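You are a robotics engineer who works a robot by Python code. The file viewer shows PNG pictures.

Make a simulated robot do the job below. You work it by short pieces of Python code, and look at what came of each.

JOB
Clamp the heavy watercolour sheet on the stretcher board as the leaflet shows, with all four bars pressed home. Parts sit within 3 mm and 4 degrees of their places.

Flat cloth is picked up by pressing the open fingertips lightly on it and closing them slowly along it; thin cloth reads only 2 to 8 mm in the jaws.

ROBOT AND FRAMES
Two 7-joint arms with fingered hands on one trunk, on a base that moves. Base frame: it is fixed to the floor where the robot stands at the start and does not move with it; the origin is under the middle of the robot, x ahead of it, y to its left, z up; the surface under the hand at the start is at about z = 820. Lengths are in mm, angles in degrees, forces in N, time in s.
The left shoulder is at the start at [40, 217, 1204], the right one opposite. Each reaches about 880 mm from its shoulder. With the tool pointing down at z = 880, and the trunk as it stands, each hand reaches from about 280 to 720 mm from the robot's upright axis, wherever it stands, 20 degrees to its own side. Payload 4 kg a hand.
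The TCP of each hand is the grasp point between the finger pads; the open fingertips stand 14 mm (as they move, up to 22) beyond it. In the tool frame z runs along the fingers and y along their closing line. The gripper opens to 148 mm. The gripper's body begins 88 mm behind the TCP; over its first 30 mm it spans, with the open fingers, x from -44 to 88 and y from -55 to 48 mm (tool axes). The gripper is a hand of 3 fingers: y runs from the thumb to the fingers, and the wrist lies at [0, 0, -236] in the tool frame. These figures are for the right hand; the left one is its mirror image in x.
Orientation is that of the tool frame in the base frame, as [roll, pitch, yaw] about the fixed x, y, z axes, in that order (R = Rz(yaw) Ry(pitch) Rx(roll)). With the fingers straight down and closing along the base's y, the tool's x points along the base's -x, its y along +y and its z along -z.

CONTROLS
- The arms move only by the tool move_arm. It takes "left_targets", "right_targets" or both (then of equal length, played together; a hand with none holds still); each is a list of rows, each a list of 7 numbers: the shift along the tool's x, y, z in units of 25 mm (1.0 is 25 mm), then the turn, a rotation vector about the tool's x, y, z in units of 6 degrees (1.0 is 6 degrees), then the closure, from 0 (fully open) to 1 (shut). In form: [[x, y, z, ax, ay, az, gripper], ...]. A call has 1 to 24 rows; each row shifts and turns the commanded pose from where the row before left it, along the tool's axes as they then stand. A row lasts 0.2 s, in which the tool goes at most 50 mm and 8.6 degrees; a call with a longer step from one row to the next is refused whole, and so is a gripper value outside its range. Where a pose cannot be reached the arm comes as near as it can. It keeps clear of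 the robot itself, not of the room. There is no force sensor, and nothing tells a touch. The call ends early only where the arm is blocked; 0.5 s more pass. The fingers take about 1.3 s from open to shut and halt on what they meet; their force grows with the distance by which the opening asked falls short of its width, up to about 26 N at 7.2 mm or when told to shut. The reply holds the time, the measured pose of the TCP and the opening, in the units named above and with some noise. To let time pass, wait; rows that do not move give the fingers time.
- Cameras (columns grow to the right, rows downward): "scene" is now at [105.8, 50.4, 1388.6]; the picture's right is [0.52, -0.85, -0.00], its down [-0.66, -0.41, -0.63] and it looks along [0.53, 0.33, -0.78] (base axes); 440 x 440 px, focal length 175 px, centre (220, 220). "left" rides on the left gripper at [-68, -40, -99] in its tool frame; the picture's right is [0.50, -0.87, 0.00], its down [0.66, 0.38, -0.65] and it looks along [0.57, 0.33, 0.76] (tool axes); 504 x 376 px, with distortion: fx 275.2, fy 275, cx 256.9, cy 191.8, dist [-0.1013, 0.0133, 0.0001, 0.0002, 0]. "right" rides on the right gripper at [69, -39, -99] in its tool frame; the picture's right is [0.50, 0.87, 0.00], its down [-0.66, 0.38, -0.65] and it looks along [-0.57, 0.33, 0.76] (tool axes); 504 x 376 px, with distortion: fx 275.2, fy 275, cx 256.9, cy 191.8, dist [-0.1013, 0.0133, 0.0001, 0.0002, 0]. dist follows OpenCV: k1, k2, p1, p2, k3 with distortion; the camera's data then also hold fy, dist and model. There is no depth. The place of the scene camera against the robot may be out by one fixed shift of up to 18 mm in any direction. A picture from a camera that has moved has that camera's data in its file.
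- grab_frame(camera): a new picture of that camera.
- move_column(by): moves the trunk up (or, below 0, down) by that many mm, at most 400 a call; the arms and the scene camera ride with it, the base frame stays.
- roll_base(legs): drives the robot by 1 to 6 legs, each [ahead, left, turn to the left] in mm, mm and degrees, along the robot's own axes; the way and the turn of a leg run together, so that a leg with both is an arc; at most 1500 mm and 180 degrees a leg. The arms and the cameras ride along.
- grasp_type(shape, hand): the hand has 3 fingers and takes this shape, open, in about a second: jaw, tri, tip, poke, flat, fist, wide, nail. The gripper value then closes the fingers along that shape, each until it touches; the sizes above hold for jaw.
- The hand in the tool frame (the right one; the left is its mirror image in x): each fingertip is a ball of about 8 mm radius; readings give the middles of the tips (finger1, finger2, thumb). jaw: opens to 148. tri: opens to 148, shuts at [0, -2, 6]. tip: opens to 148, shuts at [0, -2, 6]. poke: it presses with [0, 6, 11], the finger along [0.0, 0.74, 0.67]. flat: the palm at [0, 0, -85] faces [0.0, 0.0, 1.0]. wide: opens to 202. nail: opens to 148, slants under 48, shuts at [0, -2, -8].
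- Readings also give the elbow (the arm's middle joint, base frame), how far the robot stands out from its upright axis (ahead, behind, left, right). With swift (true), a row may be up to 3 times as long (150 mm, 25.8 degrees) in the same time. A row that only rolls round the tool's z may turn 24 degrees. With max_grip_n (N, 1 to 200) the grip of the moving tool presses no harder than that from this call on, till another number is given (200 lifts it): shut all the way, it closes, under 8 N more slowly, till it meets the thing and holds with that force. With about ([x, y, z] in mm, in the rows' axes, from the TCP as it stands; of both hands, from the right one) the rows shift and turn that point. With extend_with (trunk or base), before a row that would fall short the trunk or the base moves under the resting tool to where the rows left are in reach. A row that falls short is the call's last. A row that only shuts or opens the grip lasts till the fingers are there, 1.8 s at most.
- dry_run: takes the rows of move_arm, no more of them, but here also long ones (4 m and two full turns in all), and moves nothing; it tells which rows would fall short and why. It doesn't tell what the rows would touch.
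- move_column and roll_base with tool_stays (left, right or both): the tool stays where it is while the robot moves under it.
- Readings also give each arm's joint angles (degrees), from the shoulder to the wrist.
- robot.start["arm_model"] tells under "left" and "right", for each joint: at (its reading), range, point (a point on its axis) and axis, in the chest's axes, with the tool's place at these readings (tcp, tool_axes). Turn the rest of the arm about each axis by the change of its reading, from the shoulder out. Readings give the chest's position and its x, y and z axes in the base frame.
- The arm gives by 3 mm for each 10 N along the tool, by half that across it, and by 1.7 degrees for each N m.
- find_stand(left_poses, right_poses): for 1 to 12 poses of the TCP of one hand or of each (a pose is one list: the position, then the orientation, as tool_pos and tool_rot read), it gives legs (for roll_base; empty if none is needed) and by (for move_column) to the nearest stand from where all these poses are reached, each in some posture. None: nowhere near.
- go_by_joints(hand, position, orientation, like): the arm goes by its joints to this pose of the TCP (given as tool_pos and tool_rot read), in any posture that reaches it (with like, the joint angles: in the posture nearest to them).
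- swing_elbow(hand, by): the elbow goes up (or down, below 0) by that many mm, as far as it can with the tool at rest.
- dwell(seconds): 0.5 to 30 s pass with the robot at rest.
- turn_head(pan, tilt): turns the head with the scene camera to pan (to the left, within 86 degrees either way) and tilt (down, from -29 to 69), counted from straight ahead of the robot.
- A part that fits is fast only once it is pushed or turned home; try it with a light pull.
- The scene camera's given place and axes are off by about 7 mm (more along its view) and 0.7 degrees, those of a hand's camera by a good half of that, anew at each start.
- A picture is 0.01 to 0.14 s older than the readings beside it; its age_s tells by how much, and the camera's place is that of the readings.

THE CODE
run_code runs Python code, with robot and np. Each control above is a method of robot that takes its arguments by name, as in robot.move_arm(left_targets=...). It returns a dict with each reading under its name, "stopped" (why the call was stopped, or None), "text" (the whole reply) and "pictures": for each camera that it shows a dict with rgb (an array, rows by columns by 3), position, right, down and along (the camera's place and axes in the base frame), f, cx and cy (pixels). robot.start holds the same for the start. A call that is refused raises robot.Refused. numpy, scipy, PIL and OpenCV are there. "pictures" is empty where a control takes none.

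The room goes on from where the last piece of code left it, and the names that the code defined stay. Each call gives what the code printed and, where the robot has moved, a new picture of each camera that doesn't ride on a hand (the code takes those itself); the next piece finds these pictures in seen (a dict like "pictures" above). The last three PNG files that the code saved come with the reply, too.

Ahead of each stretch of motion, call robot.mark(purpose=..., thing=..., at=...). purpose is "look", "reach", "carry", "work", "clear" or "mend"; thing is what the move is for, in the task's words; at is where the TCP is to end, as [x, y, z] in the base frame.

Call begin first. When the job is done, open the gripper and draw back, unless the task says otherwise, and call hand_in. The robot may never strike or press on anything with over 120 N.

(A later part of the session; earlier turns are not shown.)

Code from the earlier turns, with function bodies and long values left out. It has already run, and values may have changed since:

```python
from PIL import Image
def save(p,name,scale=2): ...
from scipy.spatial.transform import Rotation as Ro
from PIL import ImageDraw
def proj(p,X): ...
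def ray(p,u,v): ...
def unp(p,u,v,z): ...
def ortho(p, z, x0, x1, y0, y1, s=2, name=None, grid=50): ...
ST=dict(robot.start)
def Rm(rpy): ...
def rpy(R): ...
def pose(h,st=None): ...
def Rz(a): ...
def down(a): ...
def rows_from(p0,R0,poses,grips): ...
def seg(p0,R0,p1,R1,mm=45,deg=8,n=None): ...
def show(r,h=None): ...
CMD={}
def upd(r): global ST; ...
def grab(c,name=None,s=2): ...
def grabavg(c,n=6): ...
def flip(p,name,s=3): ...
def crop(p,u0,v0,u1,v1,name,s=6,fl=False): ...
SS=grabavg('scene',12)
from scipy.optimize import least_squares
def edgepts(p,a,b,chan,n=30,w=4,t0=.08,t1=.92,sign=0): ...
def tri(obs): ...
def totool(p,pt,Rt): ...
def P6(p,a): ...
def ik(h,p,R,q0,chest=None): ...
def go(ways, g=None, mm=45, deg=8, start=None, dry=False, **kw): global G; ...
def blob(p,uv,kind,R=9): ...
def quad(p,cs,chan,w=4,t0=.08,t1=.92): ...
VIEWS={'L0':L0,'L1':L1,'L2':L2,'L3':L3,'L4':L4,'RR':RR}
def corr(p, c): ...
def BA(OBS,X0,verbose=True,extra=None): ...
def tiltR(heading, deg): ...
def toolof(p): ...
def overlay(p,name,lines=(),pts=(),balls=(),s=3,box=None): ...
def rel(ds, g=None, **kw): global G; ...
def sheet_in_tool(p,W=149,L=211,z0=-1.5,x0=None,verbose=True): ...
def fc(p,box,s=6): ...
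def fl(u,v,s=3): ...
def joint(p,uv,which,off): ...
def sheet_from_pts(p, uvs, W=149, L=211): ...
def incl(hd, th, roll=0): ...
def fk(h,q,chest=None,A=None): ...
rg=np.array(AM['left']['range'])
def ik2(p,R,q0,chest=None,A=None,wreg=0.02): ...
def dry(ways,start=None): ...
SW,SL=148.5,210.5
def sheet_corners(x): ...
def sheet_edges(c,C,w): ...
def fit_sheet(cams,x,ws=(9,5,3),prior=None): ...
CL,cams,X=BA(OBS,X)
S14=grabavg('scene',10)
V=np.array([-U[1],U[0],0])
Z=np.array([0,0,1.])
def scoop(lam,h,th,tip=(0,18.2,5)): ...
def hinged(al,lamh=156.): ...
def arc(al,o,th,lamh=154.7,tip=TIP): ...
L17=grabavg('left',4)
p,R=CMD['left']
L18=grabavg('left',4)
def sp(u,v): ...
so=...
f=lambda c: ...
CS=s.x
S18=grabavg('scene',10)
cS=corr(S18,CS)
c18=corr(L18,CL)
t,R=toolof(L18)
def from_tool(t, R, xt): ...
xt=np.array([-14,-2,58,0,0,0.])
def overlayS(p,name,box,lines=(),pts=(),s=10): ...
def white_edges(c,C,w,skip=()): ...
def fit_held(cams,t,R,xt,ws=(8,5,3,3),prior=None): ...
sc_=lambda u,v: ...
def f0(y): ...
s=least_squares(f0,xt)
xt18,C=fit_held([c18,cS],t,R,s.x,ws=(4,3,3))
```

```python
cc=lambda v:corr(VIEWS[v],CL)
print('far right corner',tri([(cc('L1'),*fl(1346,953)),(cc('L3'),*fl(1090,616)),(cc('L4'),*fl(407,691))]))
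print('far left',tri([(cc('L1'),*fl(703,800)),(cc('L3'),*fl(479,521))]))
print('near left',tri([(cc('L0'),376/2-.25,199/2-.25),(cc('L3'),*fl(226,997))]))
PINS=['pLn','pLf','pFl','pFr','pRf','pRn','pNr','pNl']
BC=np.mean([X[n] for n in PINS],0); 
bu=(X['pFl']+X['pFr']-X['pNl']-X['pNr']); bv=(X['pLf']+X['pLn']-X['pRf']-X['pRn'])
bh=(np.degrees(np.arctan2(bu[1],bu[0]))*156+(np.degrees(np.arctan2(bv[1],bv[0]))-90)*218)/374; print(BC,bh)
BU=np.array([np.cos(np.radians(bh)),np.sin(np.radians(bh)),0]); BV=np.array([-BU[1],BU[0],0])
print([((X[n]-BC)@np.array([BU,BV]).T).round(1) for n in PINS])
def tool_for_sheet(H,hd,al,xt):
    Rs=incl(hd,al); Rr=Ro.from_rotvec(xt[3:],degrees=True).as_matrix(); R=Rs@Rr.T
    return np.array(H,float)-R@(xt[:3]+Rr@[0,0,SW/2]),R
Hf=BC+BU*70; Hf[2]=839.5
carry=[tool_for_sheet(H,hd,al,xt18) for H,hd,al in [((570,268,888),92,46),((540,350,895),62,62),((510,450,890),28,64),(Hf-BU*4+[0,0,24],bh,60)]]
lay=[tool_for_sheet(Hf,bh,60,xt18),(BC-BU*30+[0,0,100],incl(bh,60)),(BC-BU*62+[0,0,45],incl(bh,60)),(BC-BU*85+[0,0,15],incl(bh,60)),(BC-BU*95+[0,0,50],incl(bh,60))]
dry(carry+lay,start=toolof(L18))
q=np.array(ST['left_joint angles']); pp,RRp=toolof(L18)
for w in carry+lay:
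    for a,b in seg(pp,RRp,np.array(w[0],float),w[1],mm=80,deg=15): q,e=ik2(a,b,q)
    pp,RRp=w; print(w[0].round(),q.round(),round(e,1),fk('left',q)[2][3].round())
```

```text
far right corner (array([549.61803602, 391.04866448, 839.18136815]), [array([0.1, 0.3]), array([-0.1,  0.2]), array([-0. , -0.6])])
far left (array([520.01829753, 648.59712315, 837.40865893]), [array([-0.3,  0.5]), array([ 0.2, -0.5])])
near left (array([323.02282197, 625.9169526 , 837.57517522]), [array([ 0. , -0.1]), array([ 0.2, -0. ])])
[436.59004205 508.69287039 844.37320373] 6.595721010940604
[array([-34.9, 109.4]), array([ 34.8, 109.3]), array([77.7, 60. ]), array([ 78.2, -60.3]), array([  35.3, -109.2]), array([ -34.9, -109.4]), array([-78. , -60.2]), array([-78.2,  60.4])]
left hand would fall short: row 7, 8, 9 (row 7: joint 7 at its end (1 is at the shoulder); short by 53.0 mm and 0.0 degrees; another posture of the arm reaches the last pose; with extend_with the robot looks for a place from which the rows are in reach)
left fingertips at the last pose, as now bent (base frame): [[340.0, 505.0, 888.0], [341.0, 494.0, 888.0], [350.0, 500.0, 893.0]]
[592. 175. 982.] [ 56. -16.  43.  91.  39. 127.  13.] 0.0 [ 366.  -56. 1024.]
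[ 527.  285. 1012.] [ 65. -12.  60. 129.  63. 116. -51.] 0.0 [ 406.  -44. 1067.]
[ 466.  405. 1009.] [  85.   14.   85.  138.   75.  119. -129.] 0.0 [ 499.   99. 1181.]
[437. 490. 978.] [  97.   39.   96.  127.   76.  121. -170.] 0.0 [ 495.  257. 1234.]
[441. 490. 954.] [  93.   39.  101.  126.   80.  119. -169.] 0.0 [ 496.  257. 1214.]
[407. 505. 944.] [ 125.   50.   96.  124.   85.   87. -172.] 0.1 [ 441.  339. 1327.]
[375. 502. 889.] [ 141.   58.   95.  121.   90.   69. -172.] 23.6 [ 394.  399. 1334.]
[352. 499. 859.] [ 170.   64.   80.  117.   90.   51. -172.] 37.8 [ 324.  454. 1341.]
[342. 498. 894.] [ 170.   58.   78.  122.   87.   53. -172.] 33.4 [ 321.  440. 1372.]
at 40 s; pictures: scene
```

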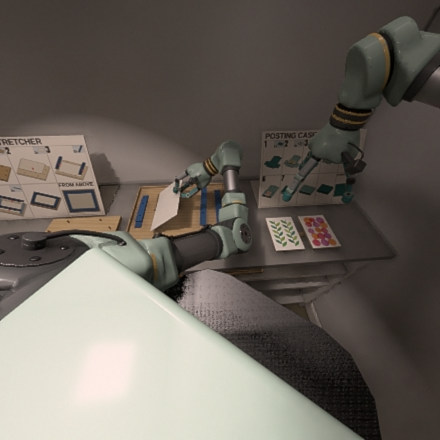

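```python
A0=np.array(ST['chest axes']).T; ch0=np.array(ST['chest position'])
def ik_el(p,R,q0,ez,chest,A):
    lo=rg[:,0].copy();hi=rg[:,1].copy(); lo[6]=-300
    def f(q):
        pp,RR_,P_=fk('left',q,chest,A)
        return np.r_[pp-p,Ro.from_matrix(R.T@RR_).as_rotvec(degrees=True)*5,0.3*(P_[3][2]-chest[2]-ez)]
    s=least_squares(f,q0,bounds=(lo,hi),max_nfev=80); return s.x,np.linalg.norm(s.fun[:6])
for turn in (0,30,45):
  for th in (60,70,78):
    out=[]
    for ez in (-60,40,110):
        q,e=ik_el(BC-BU*90+[0,0,20],incl(bh,th),np.array([95,45,100,120,80,110,-165.]),ez,ch0,Rz(turn)@A0); out.append((q.round().astype(int).tolist(),round(e)))
    print(turn,th,out)
```

```text
0 60 [([77, 53, 124, 125, 81, 127, -193], 0), ([110, 63, 112, 125, 90, 96, -190], 0), ([154, 66, 88, 125, 98, 70, -192], 0)]
0 70 [([78, 47, 117, 123, 82, 116, -178], 0), ([106, 56, 112, 123, 89, 87, -175], 0), ([136, 60, 100, 123, 95, 63, -176], 0)]
0 78 [([78, 44, 114, 121, 79, 108, -167], 0), ([104, 51, 111, 121, 86, 80, -163], 0), ([129, 56, 105, 121, 90, 56, -162], 0)]
30 60 [([82, 4, 113, 125, 95, 116, -168], 0), ([99, 15, 127, 125, 101, 90, -172], 0), ([114, 27, 138, 125, 110, 67, -179], 0)]
30 70 [([82, 1, 108, 120, 89, 108, -154], 0), ([99, 9, 123, 120, 95, 81, -155], 0), ([112, 19, 134, 120, 102, 58, -159], 0)]
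30 78 [([82, -1, 104, 116, 83, 103, -144], 0), ([99, 6, 121, 116, 87, 75, -142], 0), ([112, 16, 133, 116, 91, 51, -142], 0)]
45 60 [([82, -16, 108, 117, 99, 108, -152], 0), ([99, -6, 130, 117, 104, 83, -158], 0), ([112, 8, 147, 117, 111, 60, -166], 0)]
45 70 [([81, -18, 103, 112, 91, 103, -140], 0), ([99, -10, 125, 112, 94, 76, -141], 0), ([111, 2, 143, 112, 99, 51, -144], 0)]
45 78 [([81, -19, 99, 107, 83, 100, -131], 0), ([99, -12, 123, 107, 84, 71, -128], 0), ([111, -1, 142, 107, 84, 46, -125], 0)]
at 40 s; pictures: none, as the robot has not moved
```

```python
robot.mark(purpose='carry',thing='watercolour sheet',at=[437,490,978])
st=toolof(L18)
w=[tool_for_sheet(H,hd,al,xt18) for H,hd,al in [((582,248,885),88,46),((595,225,902),55,58),((600,205,905),25,65)]]
dry(w,start=st)
go(w,start=st,mm=35,deg=7)
L19=grabavg('left',2); t,R=toolof(L19); c19=corr(L19,CL)
C=sheet_corners(from_tool(t,R,xt18)); print(C.round())
overlay(c19,'a.png',lines=[C[[0,1,2,3,0]]])
```

```text
every row is in reach
left fingertips at the last pose, as now bent (base frame): [[551.0, 170.0, 1019.0], [556.0, 160.0, 1018.0], [563.0, 169.0, 1022.0]]
stopped None; time 43.0; left_tool_pos [555.7, 164.8, 1024.9]; left_tool_rot [-153.9, 1.3, -61.9]; left_width 0.1; left_fingertips [[-6.3, 2.6, 5.3], [5.2, 3.1, 4.7], [-0.1, -7.5, 6.4]]; left_joint angles [64.0, -21.3, 50.1, 132.3, 56.9, 136.0, -87.5]; left_elbow [366.5, -86.7, 1067.8]; robot x, y, heading [-0.8, 0.3, -29.6]; chest position [4.4, -2.0, 1203.7]; 
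[[ 497.  274. 1041.]
 [ 587.   84. 1040.]
 [ 644.  111.  905.]
 [ 554.  301.  906.]]
at 43 s; pictures: scene, a.png
```

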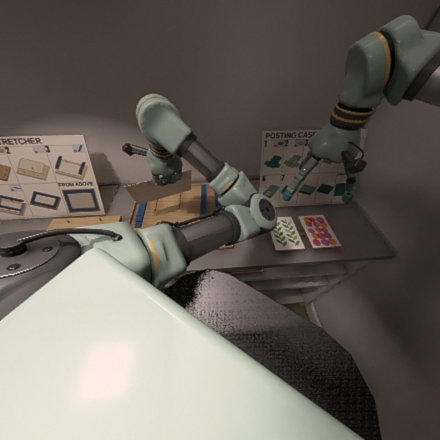

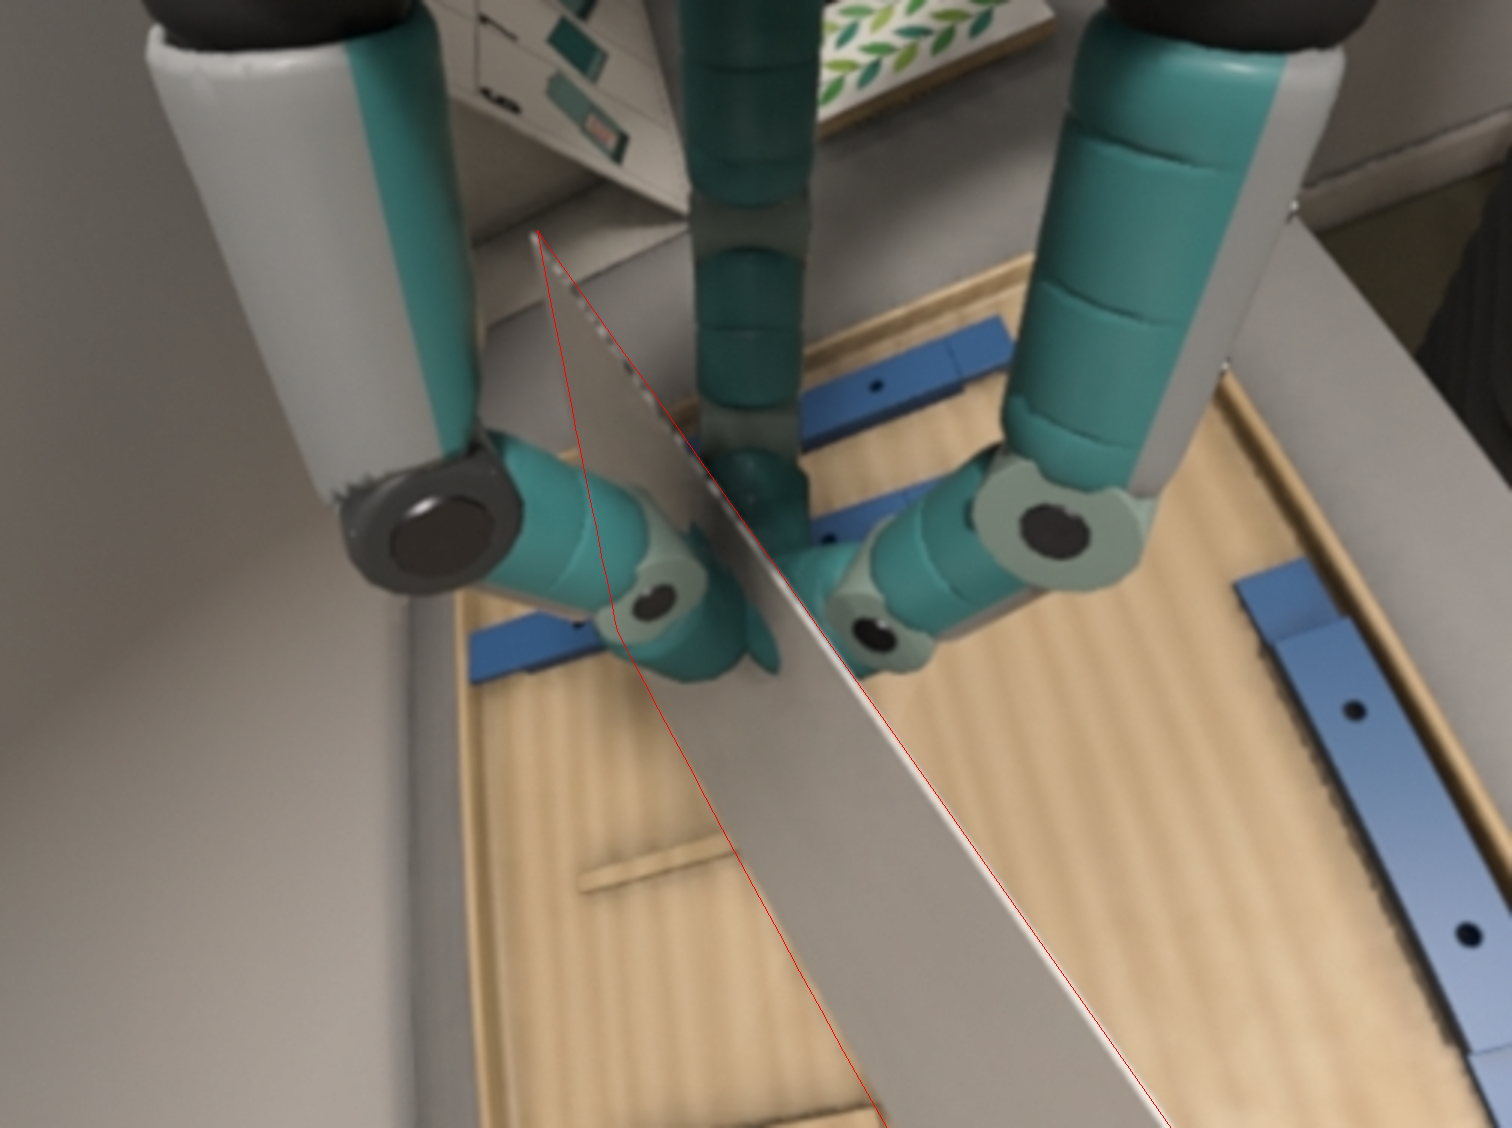

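```python
r=upd(robot.roll_base(legs=[[0,0,30]])); show(r)
L20=grabavg('left',2); st=toolof(L20)
Hf=BC+BU*70; Hf[2]=838.7
w=[tool_for_sheet(H,hd,al,xt18) for H,hd,al in [(Hf-BU*35+[0,0,48],30,64),(Hf-BU*6+[0,0,26],bh,62)]]
lay=[tool_for_sheet(Hf,bh,62,xt18),(BC-BU*30+[0,0,100],incl(bh,65)),(BC-BU*62+[0,0,45],incl(bh,68)),(BC-BU*85+[0,0,15],incl(bh,68)),(BC-BU*95+[0,0,50],incl(bh,68))]
dry(w+lay,start=st)
c20=corr(L20,CL); C=sheet_corners(from_tool(*st,xt18)); print(C.round())
overlay(c20,'a.png',lines=[C[[0,1,2,3,0]]],pts=[X[n] for n in PINS+['S1n','S1f']])
```

```text
stopped None; time 46.1; left_tool_pos [398.3, 420.7, 1025.1]; left_tool_rot [-153.8, 1.4, -31.9]; left_width 0.1; left_fingertips [[-6.3, 2.6, 5.3], [6.7, 3.2, 5.5], [-0.1, -7.5, 6.4]]; left_joint angles [58.7, -16.6, 43.1, 132.2, 45.8, 153.5, -98.2]; left_elbow [357.1, 138.0, 1041.4]; right_tool_pos [520.9, 17.8, 1093.6]; right_tool_rot [-180.0, -0.1, -179.5]; right_width 148.0; right_fingertips [[70.9, 41.3, 5.3], [-71.1, 40.7, 5.8], [-0.6, -81.7, 5.9]]; right_joint angles [105.7, 7.7, -91.1, 76.9, -113.8, 115.9, 121.0]; right_elbow [395.1, -231.1, 1304.4]; robot x, y, heading [0.2, -0.2, 0.5]; chest position [6.6, -0.2, 1205.2]; 
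every row is in reach
left fingertips at the last pose, as now bent (base frame): [[342.0, 505.0, 887.0], [343.0, 493.0, 887.0], [353.0, 500.0, 890.0]]
[[ 292.  486. 1041.]
 [ 466.  366. 1040.]
 [ 501.  418.  906.]
 [ 327.  538.  907.]]
at 46 s; pictures: scene, a.png
```

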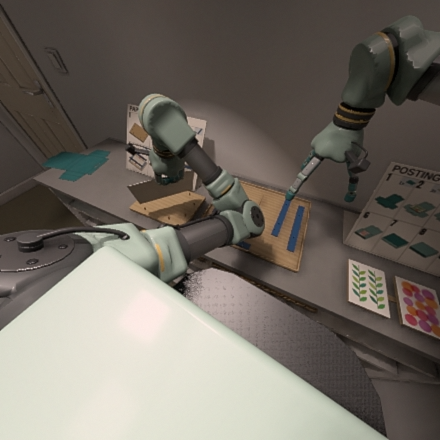

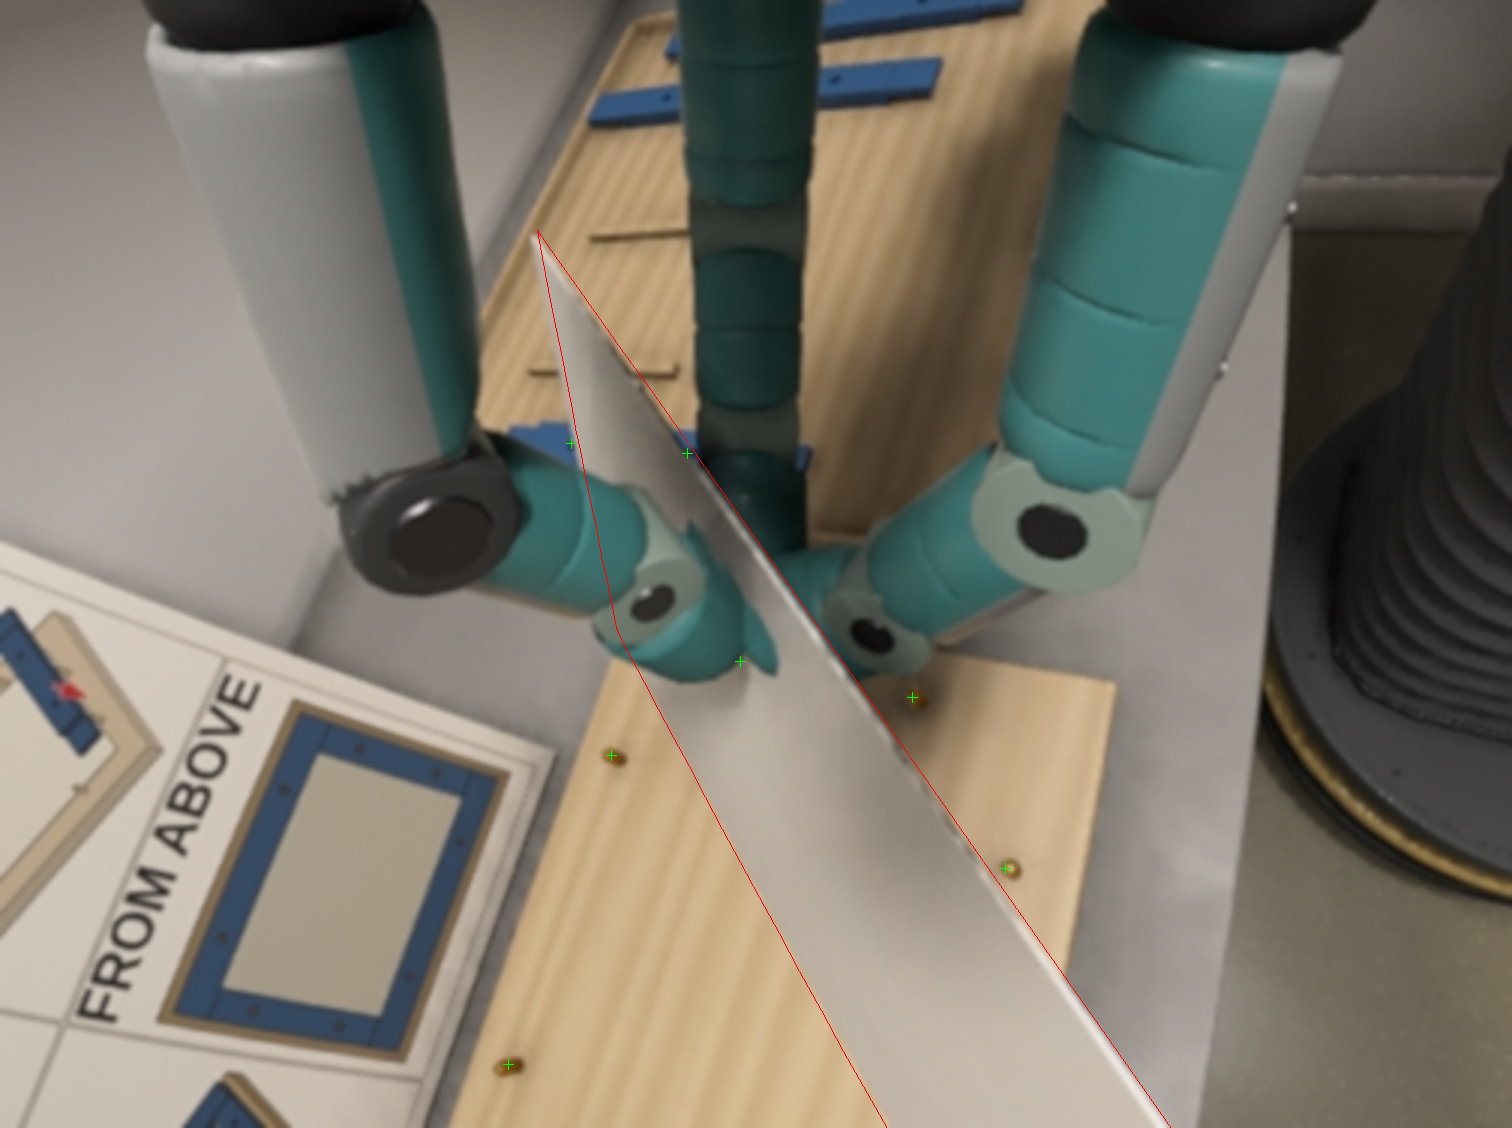

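```python
go(w,start=st,mm=35,deg=7)
L21=grabavg('left',4); t,R=toolof(L21); c21=corr(L21,CL)
C=sheet_corners(from_tool(t,R,xt18)); print(((C-BC)@np.array([BU,BV,Z]).T).round(1))
overlay(c21,'a.png',lines=[C[[0,1,2,3,0]]],pts=[X[n] for n in PINS+['S1n','S1f']])
S21=grabavg('scene',10); cS=corr(S21,CS)
overlayS(cS,'b.png',(110,130,230,240),[C[[0,1,2,3,0]]],[X[n] for n in PINS])
```

```text
stopped None; time 48.4; left_tool_pos [440.9, 489.7, 980.3]; left_tool_rot [-150.7, 1.1, -80.6]; left_width 0.2; left_fingertips [[-6.3, 2.6, 5.3], [6.7, 3.2, 5.5], [-0.1, -7.5, 6.4]]; left_joint angles [75.5, -6.8, 79.0, 120.7, 75.6, 138.8, -146.8]; left_elbow [394.7, 204.2, 1122.0]; robot x, y, heading [0.2, -0.2, 0.4]; chest position [4.9, 1.0, 1205.0]; 
[[  -4.7  103.2  149.7]
 [  -4.7 -107.3  149.9]
 [  65.3 -107.5   19. ]
 [  65.3  103.    18.7]]
at 48 s; pictures: scene, a.png, b.png
```

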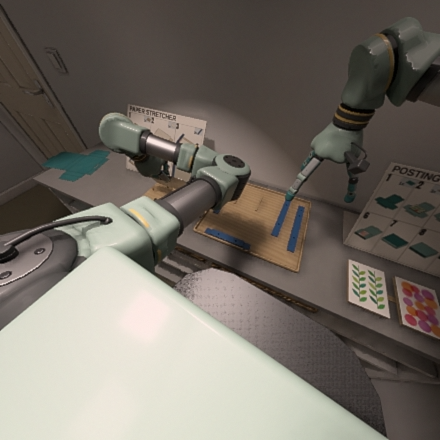

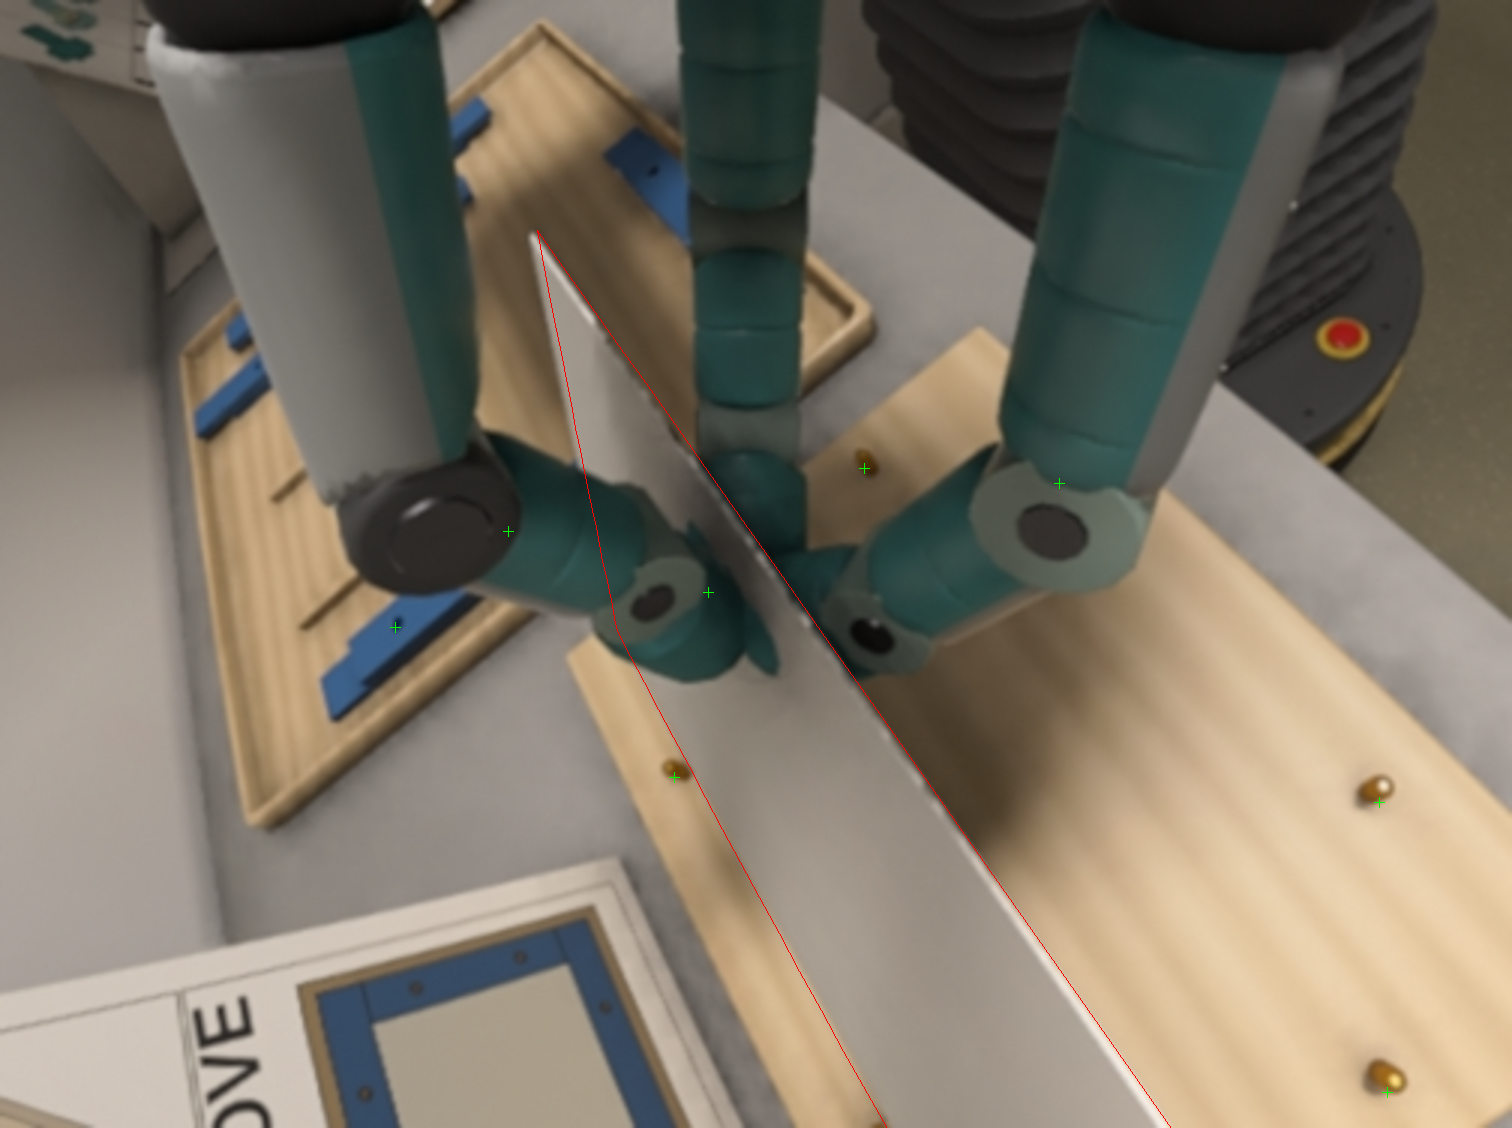

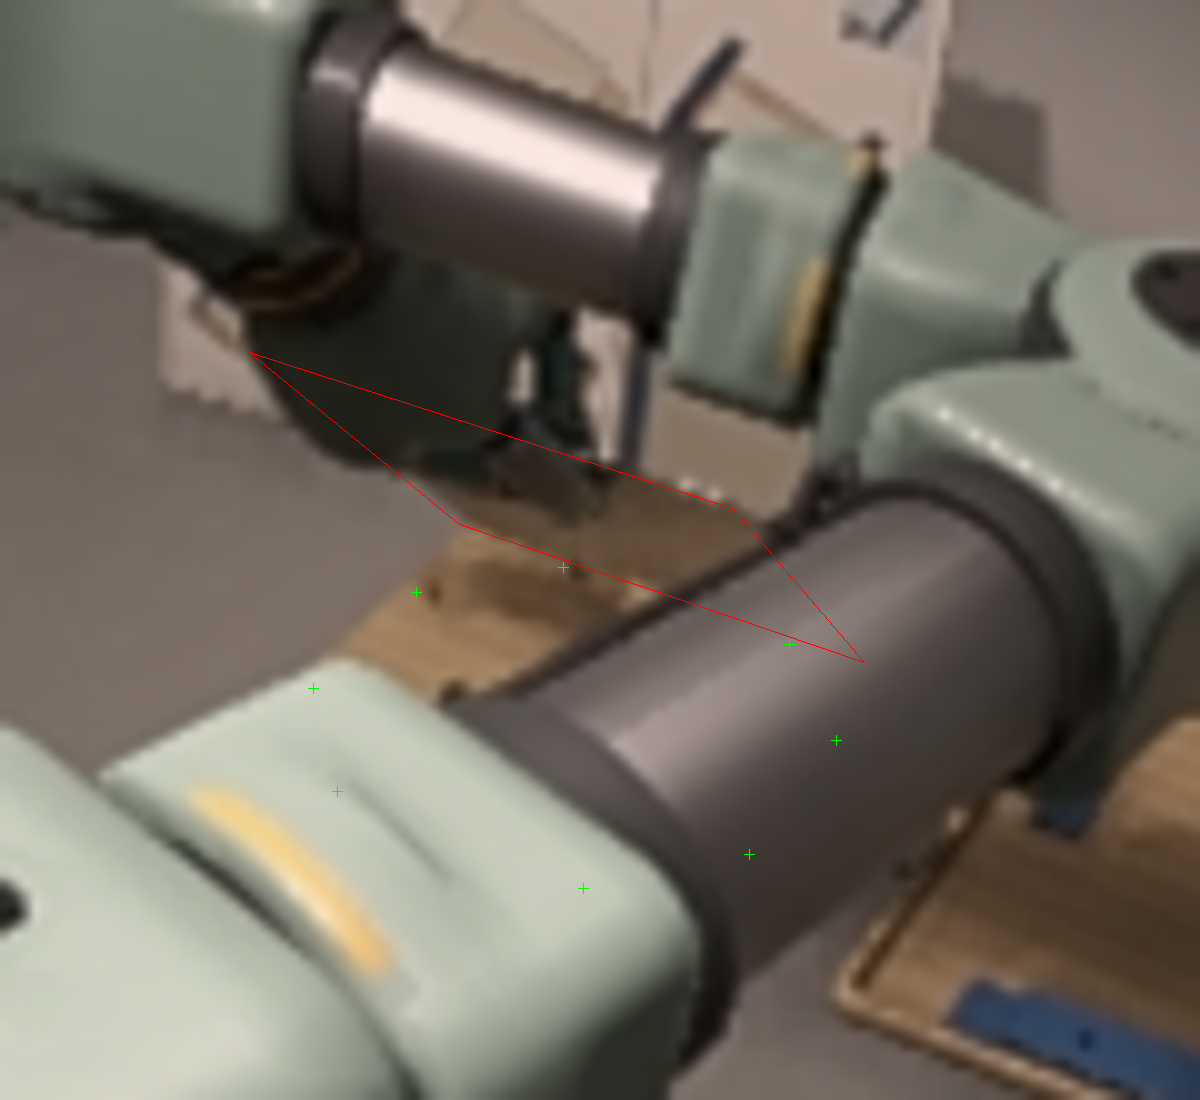

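```python
def reloc(p,obs,sp=3.0,sr=0.25,verbose=True):
    c0=corr(p,CL)
    f=lambda c: np.r_[np.concatenate([(proj(corr(c0,c),Xp)-uv)/.35 for Xp,uv in obs]),c/np.array([sp,sp,sp,sr,sr,sr])]
    s=least_squares(f,np.zeros(6),loss='soft_l1',f_scale=2); c=corr(c0,s.x)
    A0_=np.array([c0['right'],c0['down'],c0['along']]).T; A1=np.array([c['right'],c['down'],c['along']]).T
    dR=A1@A0_.T; t,R=toolof(p); t2=c['position']+dR@(t-c0['position']); R2=dR@R
    if verbose: print('reloc shift',(t2-t).round(1),'rot',s.x[3:].round(2),'res',np.abs(s.fun[:-6]*.35).max().round(2),len(obs))
    return c,t2,R2
def pinobs(p,names,seeds=None):
    c0=corr(p,CL); o=[]
    for n in names:
        s=proj(c0,X[n]) if not seeds or n not in seeds else np.array(seeds[n]); b=blob(p,s,'pin' if n[0]=='p' else 'hole',R=11 if n[0]=='p' else 9)
        if b is not None: o.append((X[n],b))
    return o
c17r,t17,R17=reloc(L17,[(X['L1f'],np.array(fl(981,52))),(X['L1n'],np.array(fl(1440,329))),(X['S1f'],np.array(fl(552.5,872))),(X['S1n'],np.array(fl(644,1075)))])
K=unp(c17r,*fl(593,640),825); K2=unp(c17r,*fl(873,1127),825); print(K,K2,'tool',R17.T@(K-t17),R17.T@(K2-t17))
print('top corner ray pts',[ (R17.T@(c17r['position']+ray(c17r,*fl(579,221))*d-t17)).round(1) for d in (180,185,190,195,200)])
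c18t=totool(c18,*toolof(L18)); print([(c18t['position']+ray(c18t,*fl(539,232))*d).round(1) for d in (175,180,185,190,195)])
c21r,t21,R21=reloc(L21,pinobs(L21,['pRn','pNl','pLn','S1f'],{'pRn':fl(866,463),'pNl':fl(1377,790),'pLn':fl(1386,1077),'S1f':fl(397,623)})+[(X['pFr'],np.array(fl(678,769)))])
BF=np.array([BU,BV,Z]).T; B0=np.array([BC[0],BC[1],838.5])
print(((sheet_corners(from_tool(t21,R21,xt18))-B0)@BF).round(1))
```

```text
reloc shift [ 1.3 -1.7 -0.3] rot [-0.2   0.04  0.15] res 0.24 4
[686.04088438 274.6379208  825.        ] [521.14195419 254.42455119 825.        ] tool [ 96.04950508  -4.31080277 134.19642138] [-70.08142916  -4.75044273 134.94267498]
top corner ray pts [array([ 82.9,   8.8, -20. ]), array([ 87.1,  10.2, -17.8]), array([ 91.4,  11.6, -15.5]), array([ 95.7,  13. , -13.3]), array([ 99.9,  14.5, -11.1])]
[array([ 80.5,  -0.5, -21.2]), array([ 84.8,   0.7, -18.9]), array([ 89.1,   1.9, -16.7]), array([ 93.4,   3.1, -14.5]), array([ 97.7,   4.3, -12.2])]
reloc shift [1.6 2.4 1.3] rot [-0.04 -0.08  0.03] res 0.35 5
[[  -2.7  105.4  156.9]
 [  -3.  -105.1  157.1]
 [  67.  -105.3   26.1]
 [  67.2  105.2   25.9]]
at 48 s; pictures: none, as the robot has not moved
```

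```python
t,R=toolof(L18)
def pri(y):
    Ct=(sheet_corners(from_tool(t,R,y))-t)@R
    return np.array([(np.linalg.norm(Ct[1]-c18t['position'])-191.5)*3])
xt,C=fit_held([c18],t,R,np.array([-10.7,0,61,-2,1.5,3.]),ws=(8,5,3),prior=pri)
overlay(c21r,'a.png',lines=[sheet_corners(from_tool(t21,R21,xt))[[0,1,2,3,0]]],pts=[X[n] for n in PINS])
print(((sheet_corners(from_tool(t21,R21,xt))-B0)@BF).round(1))
```

```text
edges [[35, 28, 42, 0]] res 0.07 xt [-8.18  0.32 63.84 -0.61  1.76  2.11  0.    0.    0.  ]
[[-115.6, -4.4, -7.1], [94.7, 3.3, -13.6], [99.2, 5.0, 134.8], [-111.0, -2.7, 141.3]]
[[490.6, 132.7, 937.9], [700.3, 150.5, 936.1], [689.8, 266.2, 843.6], [480.1, 248.5, 845.4]]
[[  -2.4   96.6  153. ]
 [  -2.3 -113.9  151. ]
 [  68.7 -112.6   20.5]
 [  68.6   97.8   22.6]]
at 48 s; pictures: a.png
```

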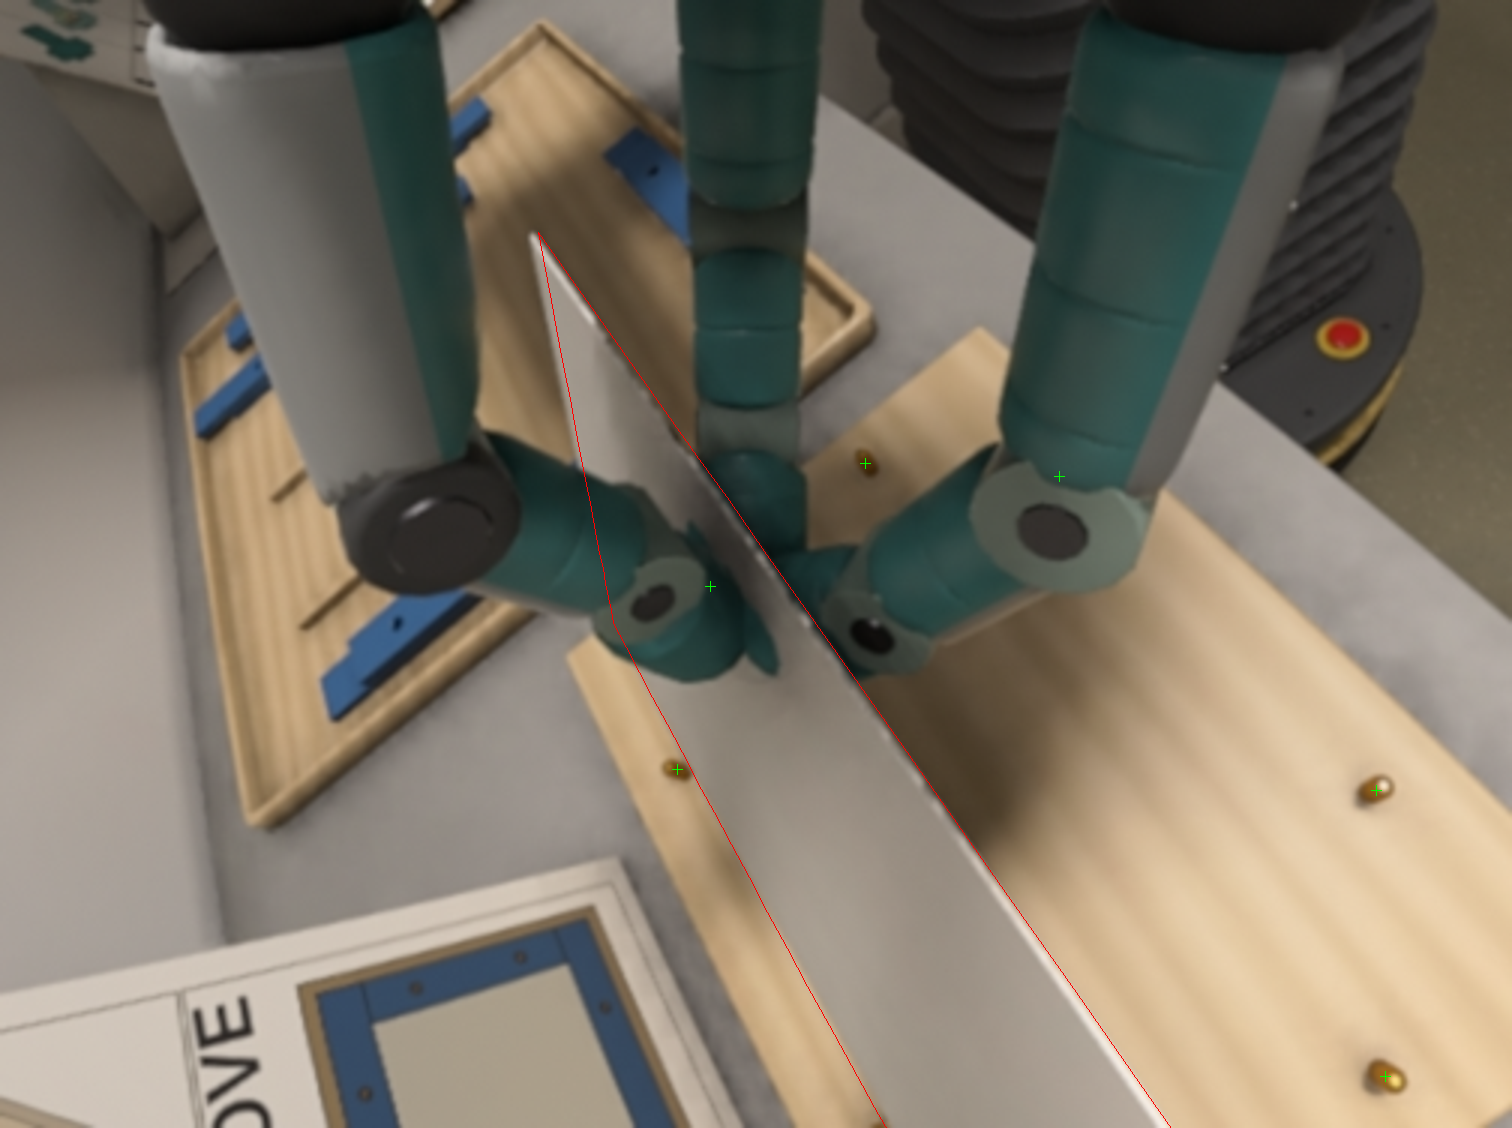

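```python
robot.mark(purpose='carry',thing='watercolour sheet',at=[412,497,935])
def Bp(u,v,h): return B0+u*BU+v*BV+h*Z
pT,RT_=tool_for_sheet(Bp(69,-0.7,0.5),bh,62,xt)
Pp=pT+RT_@[0,0,5.5]; rel_=(Pp-Bp(69,0,0.5))@BF; rad=np.hypot(rel_[0],rel_[2]); print(rel_,rad)
def lean(al,uh=69.5,r=rad,R=RT_,v=rel_[1]):
    a=np.radians(al); return (Bp(uh-r*np.cos(a),v,0.5+r*np.sin(a))-R@[0,0,5.5],R)
go([(pT+[0,0,10]-BU*1,RT_),(pT+[0,0,3],RT_),(pT,RT_),lean(58),lean(53),lean(48),lean(44)],start=(t21,R21),mm=15,max_grip_n=6)
L22=grabavg('left',4); flip(L22,'a.png')
```

```text
[-62.09417596 -10.66849427 116.83922478] 132.31436481401113
stopped None; time 50.5; left_tool_pos [408.4, 494.0, 936.0]; left_tool_rot [-151.3, 0.4, -80.5]; left_width 0.1; left_fingertips [[-6.7, 3.8, 5.7], [6.0, 3.6, 5.7], [-0.1, -7.5, 6.4]]; left_joint angles [71.3, -5.1, 85.3, 123.2, 79.9, 139.8, -152.5]; left_elbow [382.9, 219.1, 1089.1]; robot x, y, heading [0.2, -0.2, 0.4]; chest position [4.6, 1.0, 1205.0];
at 50 s; pictures: scene, a.png
```

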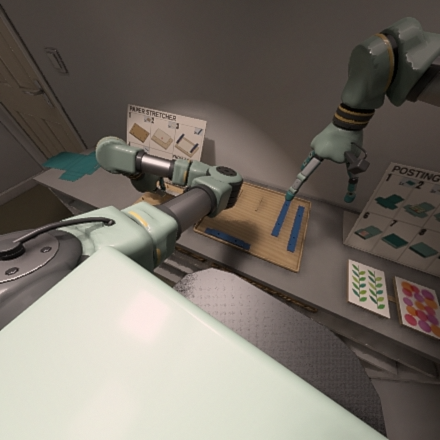

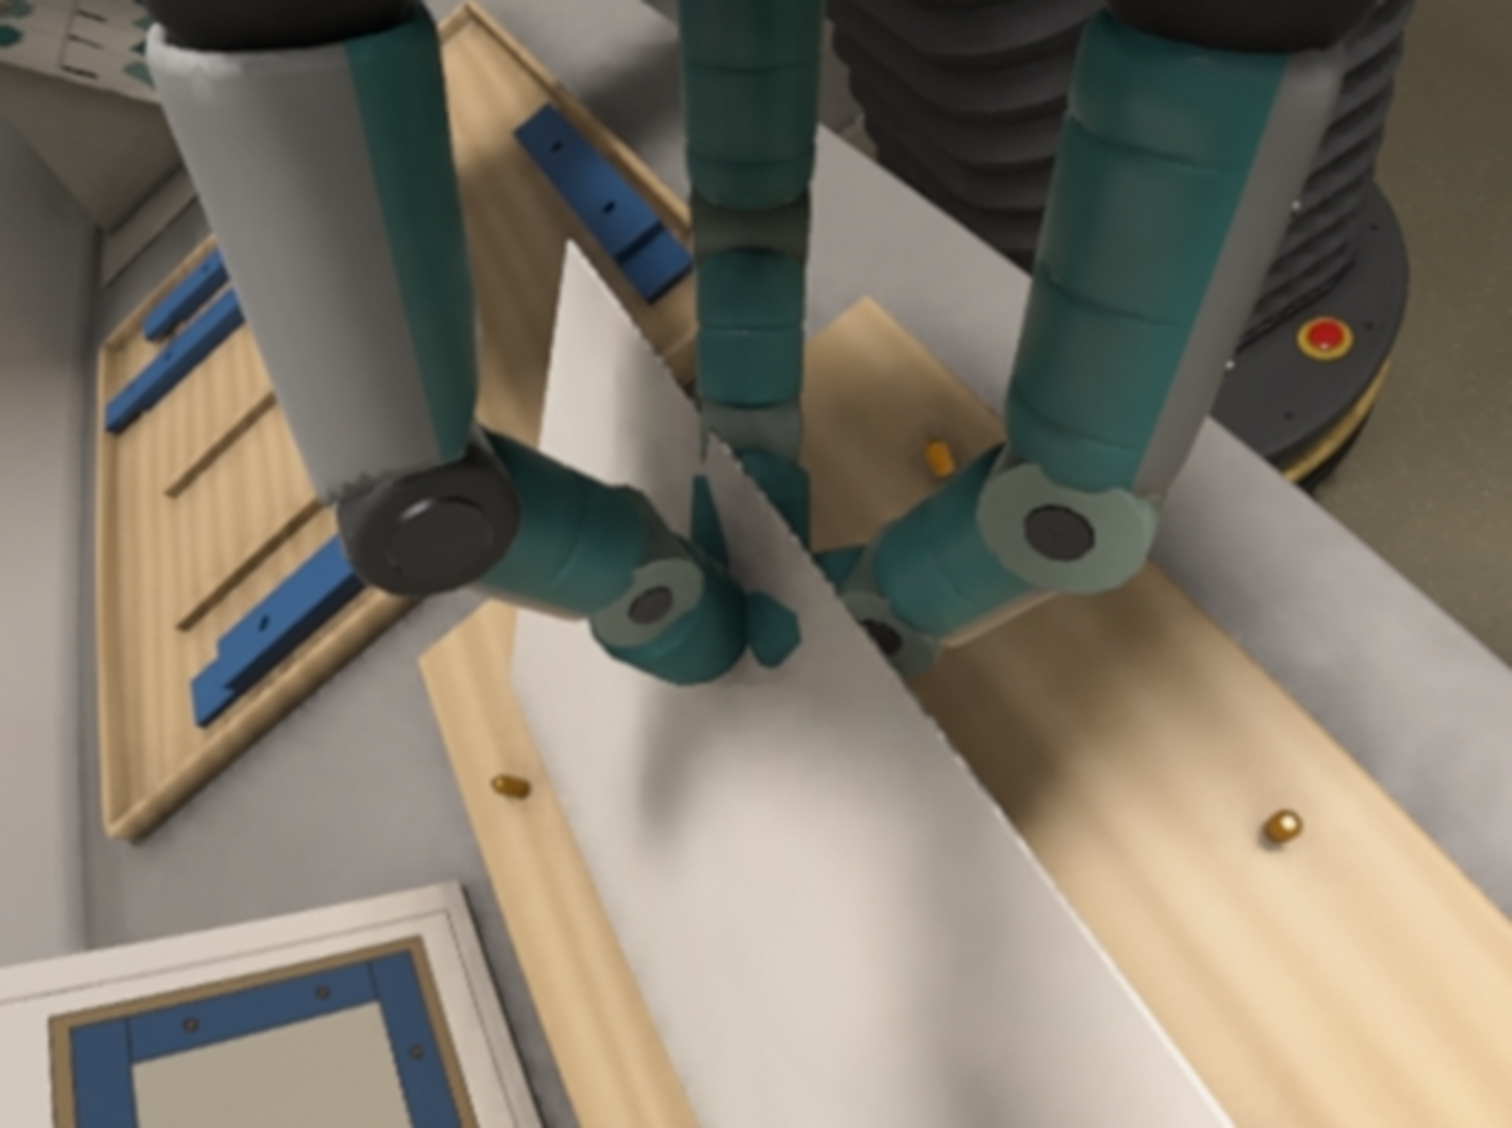

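```python
c22,t22,R22=reloc(L22,pinobs(L22,['pFr','pNr','pNl','S1f','S2r'],{'pFr':fl(510,786),'pNr':fl(939,459),'pNl':fl(1283,827),'S1f':fl(264,623),'S2r':fl(557,146)}))
Bc=lambda P_: ((np.array(P_)-B0)@BF).round(1)
for uv in [(509,680),(600,897),(699,1125)]: print(Bc(unp(c22,*fl(*uv),839.3)))
print('board corners',Bc(unp(c22,*fl(418,659),838.5)),Bc(unp(c22,*fl(866,293),838.5)),Bc([549.6,391,838.5]))
Kc=unp(c22,*fl(509,680),839.3); d=ray(c22,*fl(569,238)); 
for s_ in (175,180,185,190,195,200): 
    Pq=c22['position']+d*s_; print(Bc(Pq),np.linalg.norm(Pq-Kc).round(1))
print('tool',Bc(t22),Bc(t22+R22@[0,0,5.5]),'cmd',Bc(CMD['left'][0]))
im=ortho(c22,839.3,440,570,370,560,6,'b.png')
```

```text
reloc shift [ 2.6  1.1 -1.1] rot [-0.12 -0.18  0.05] res 0.61 5
[ 68.6 -95.9   0.8]
[ 68.3 -18.2   0.8]
[68.5 43.4  0.8]
board corners [  99.1 -129.1    0. ] [-100.1 -130.2    0. ] [  98.7 -129.9    0. ]
[-37.6 -89.  110.9] 153.1
[-37.5 -93.2 108.2] 151.0
[-37.4 -97.4 105.5] 149.0
[ -37.3 -101.6  102.9] 147.2
[ -37.2 -105.9  100.2] 145.5
[ -37.  -110.1   97.5] 144.0
tool [-27.9 -10.2  96.3] [-25.2 -10.1  91.5] cmd [-28.3 -10.8  97.2]
at 50 s; pictures: b.png
```

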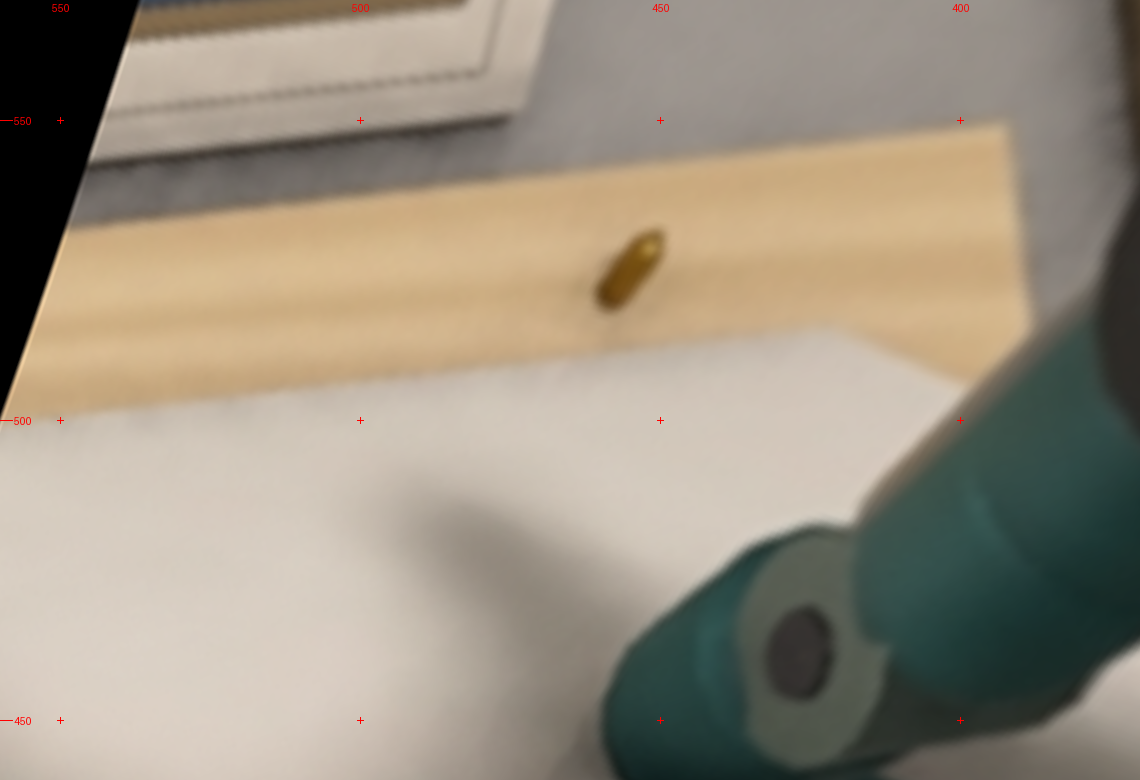

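```python
def board_sheet(uh,v,al,yaw=0):
    Rs=incl(bh+yaw,al); Rb=np.array([[1,0,0],[0,0,-1],[0,1,0.]])
    return np.r_[Bp(uh,v,0.8)-Rs[:,2]*SW/2,Ro.from_matrix(Rs@Rb).as_rotvec(degrees=True)]
def ratio_edges(c,C,w):
    rgb=c['rgb'].astype(float); ch=rgb[...,2]/(rgb[...,0]+1.); E=[]; cen=C.mean(0)
    for i in range(4):
        A,Bb=C[i],C[(i+1)%4]; d=(Bb-A)/np.linalg.norm(Bb-A); inn=cen-(A+Bb)/2; inn/=np.linalg.norm(inn)
        for t in np.linspace(.02,.98,90):
            a=A+(Bb-A)*t; ua,ub=proj(c,a-d),proj(c,a+d)
            if not(np.isfinite(ua).all() and np.isfinite(ub).all() and 8<ua[0]<495 and 8<ua[1]<368): continue
            tt=(ub-ua)/np.linalg.norm(ub-ua); nn=np.array([-tt[1],tt[0]]); sg=np.sign(nn@(proj(c,a+inn*2)-proj(c,a)))
            e=edgepts(c,ua,ub,rgb[...,2],n=1,w=w,t0=.5,t1=.5,sign=sg); nn*=sg
            if not len(e): continue
            g=lambda q: rgb[int(np.clip(round(q[1]),0,375)),int(np.clip(round(q[0]),0,503))]
            ci,co=g(e[0]+3*nn),g(e[0]-3*nn)
            if 0.8<ci[2]/(ci[0]+1)<1.02 and ci[0]>ci[1] and co[2]/(co[0]+1)<0.8 and ci[2]>co[2]+15: E.append((i,ray(c,*e[0])))
    return E
sheet_edges=ratio_edges
x22=fit_sheet([c22],board_sheet(68.5,8.7,45),ws=(6,4,3),prior=lambda y:(sheet_corners(y)[2:,2]-839.4)*5)
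print(Bc(sheet_corners(x22)))
overlay(c22,'a.png',lines=[sheet_corners(x22)[[0,1,2,3,0]]],pts=[X[n] for n in PINS])
```

```text
edges [[50, 53, 58, 0]] res 0.08
[[385.9 616.1 946.3]
 [410.6 407.1 944.1]
 [515.1 420.6 839.4]
 [490.4 629.6 841.6]] [450.51 518.34 892.85 -36.07  32.87 -78.42]
[[-38.  112.5 107.8]
 [-37.4 -97.9 105.6]
 [ 67.9 -96.6   0.9]
 [ 67.3 113.9   3.1]]
at 50 s; pictures: a.png
```

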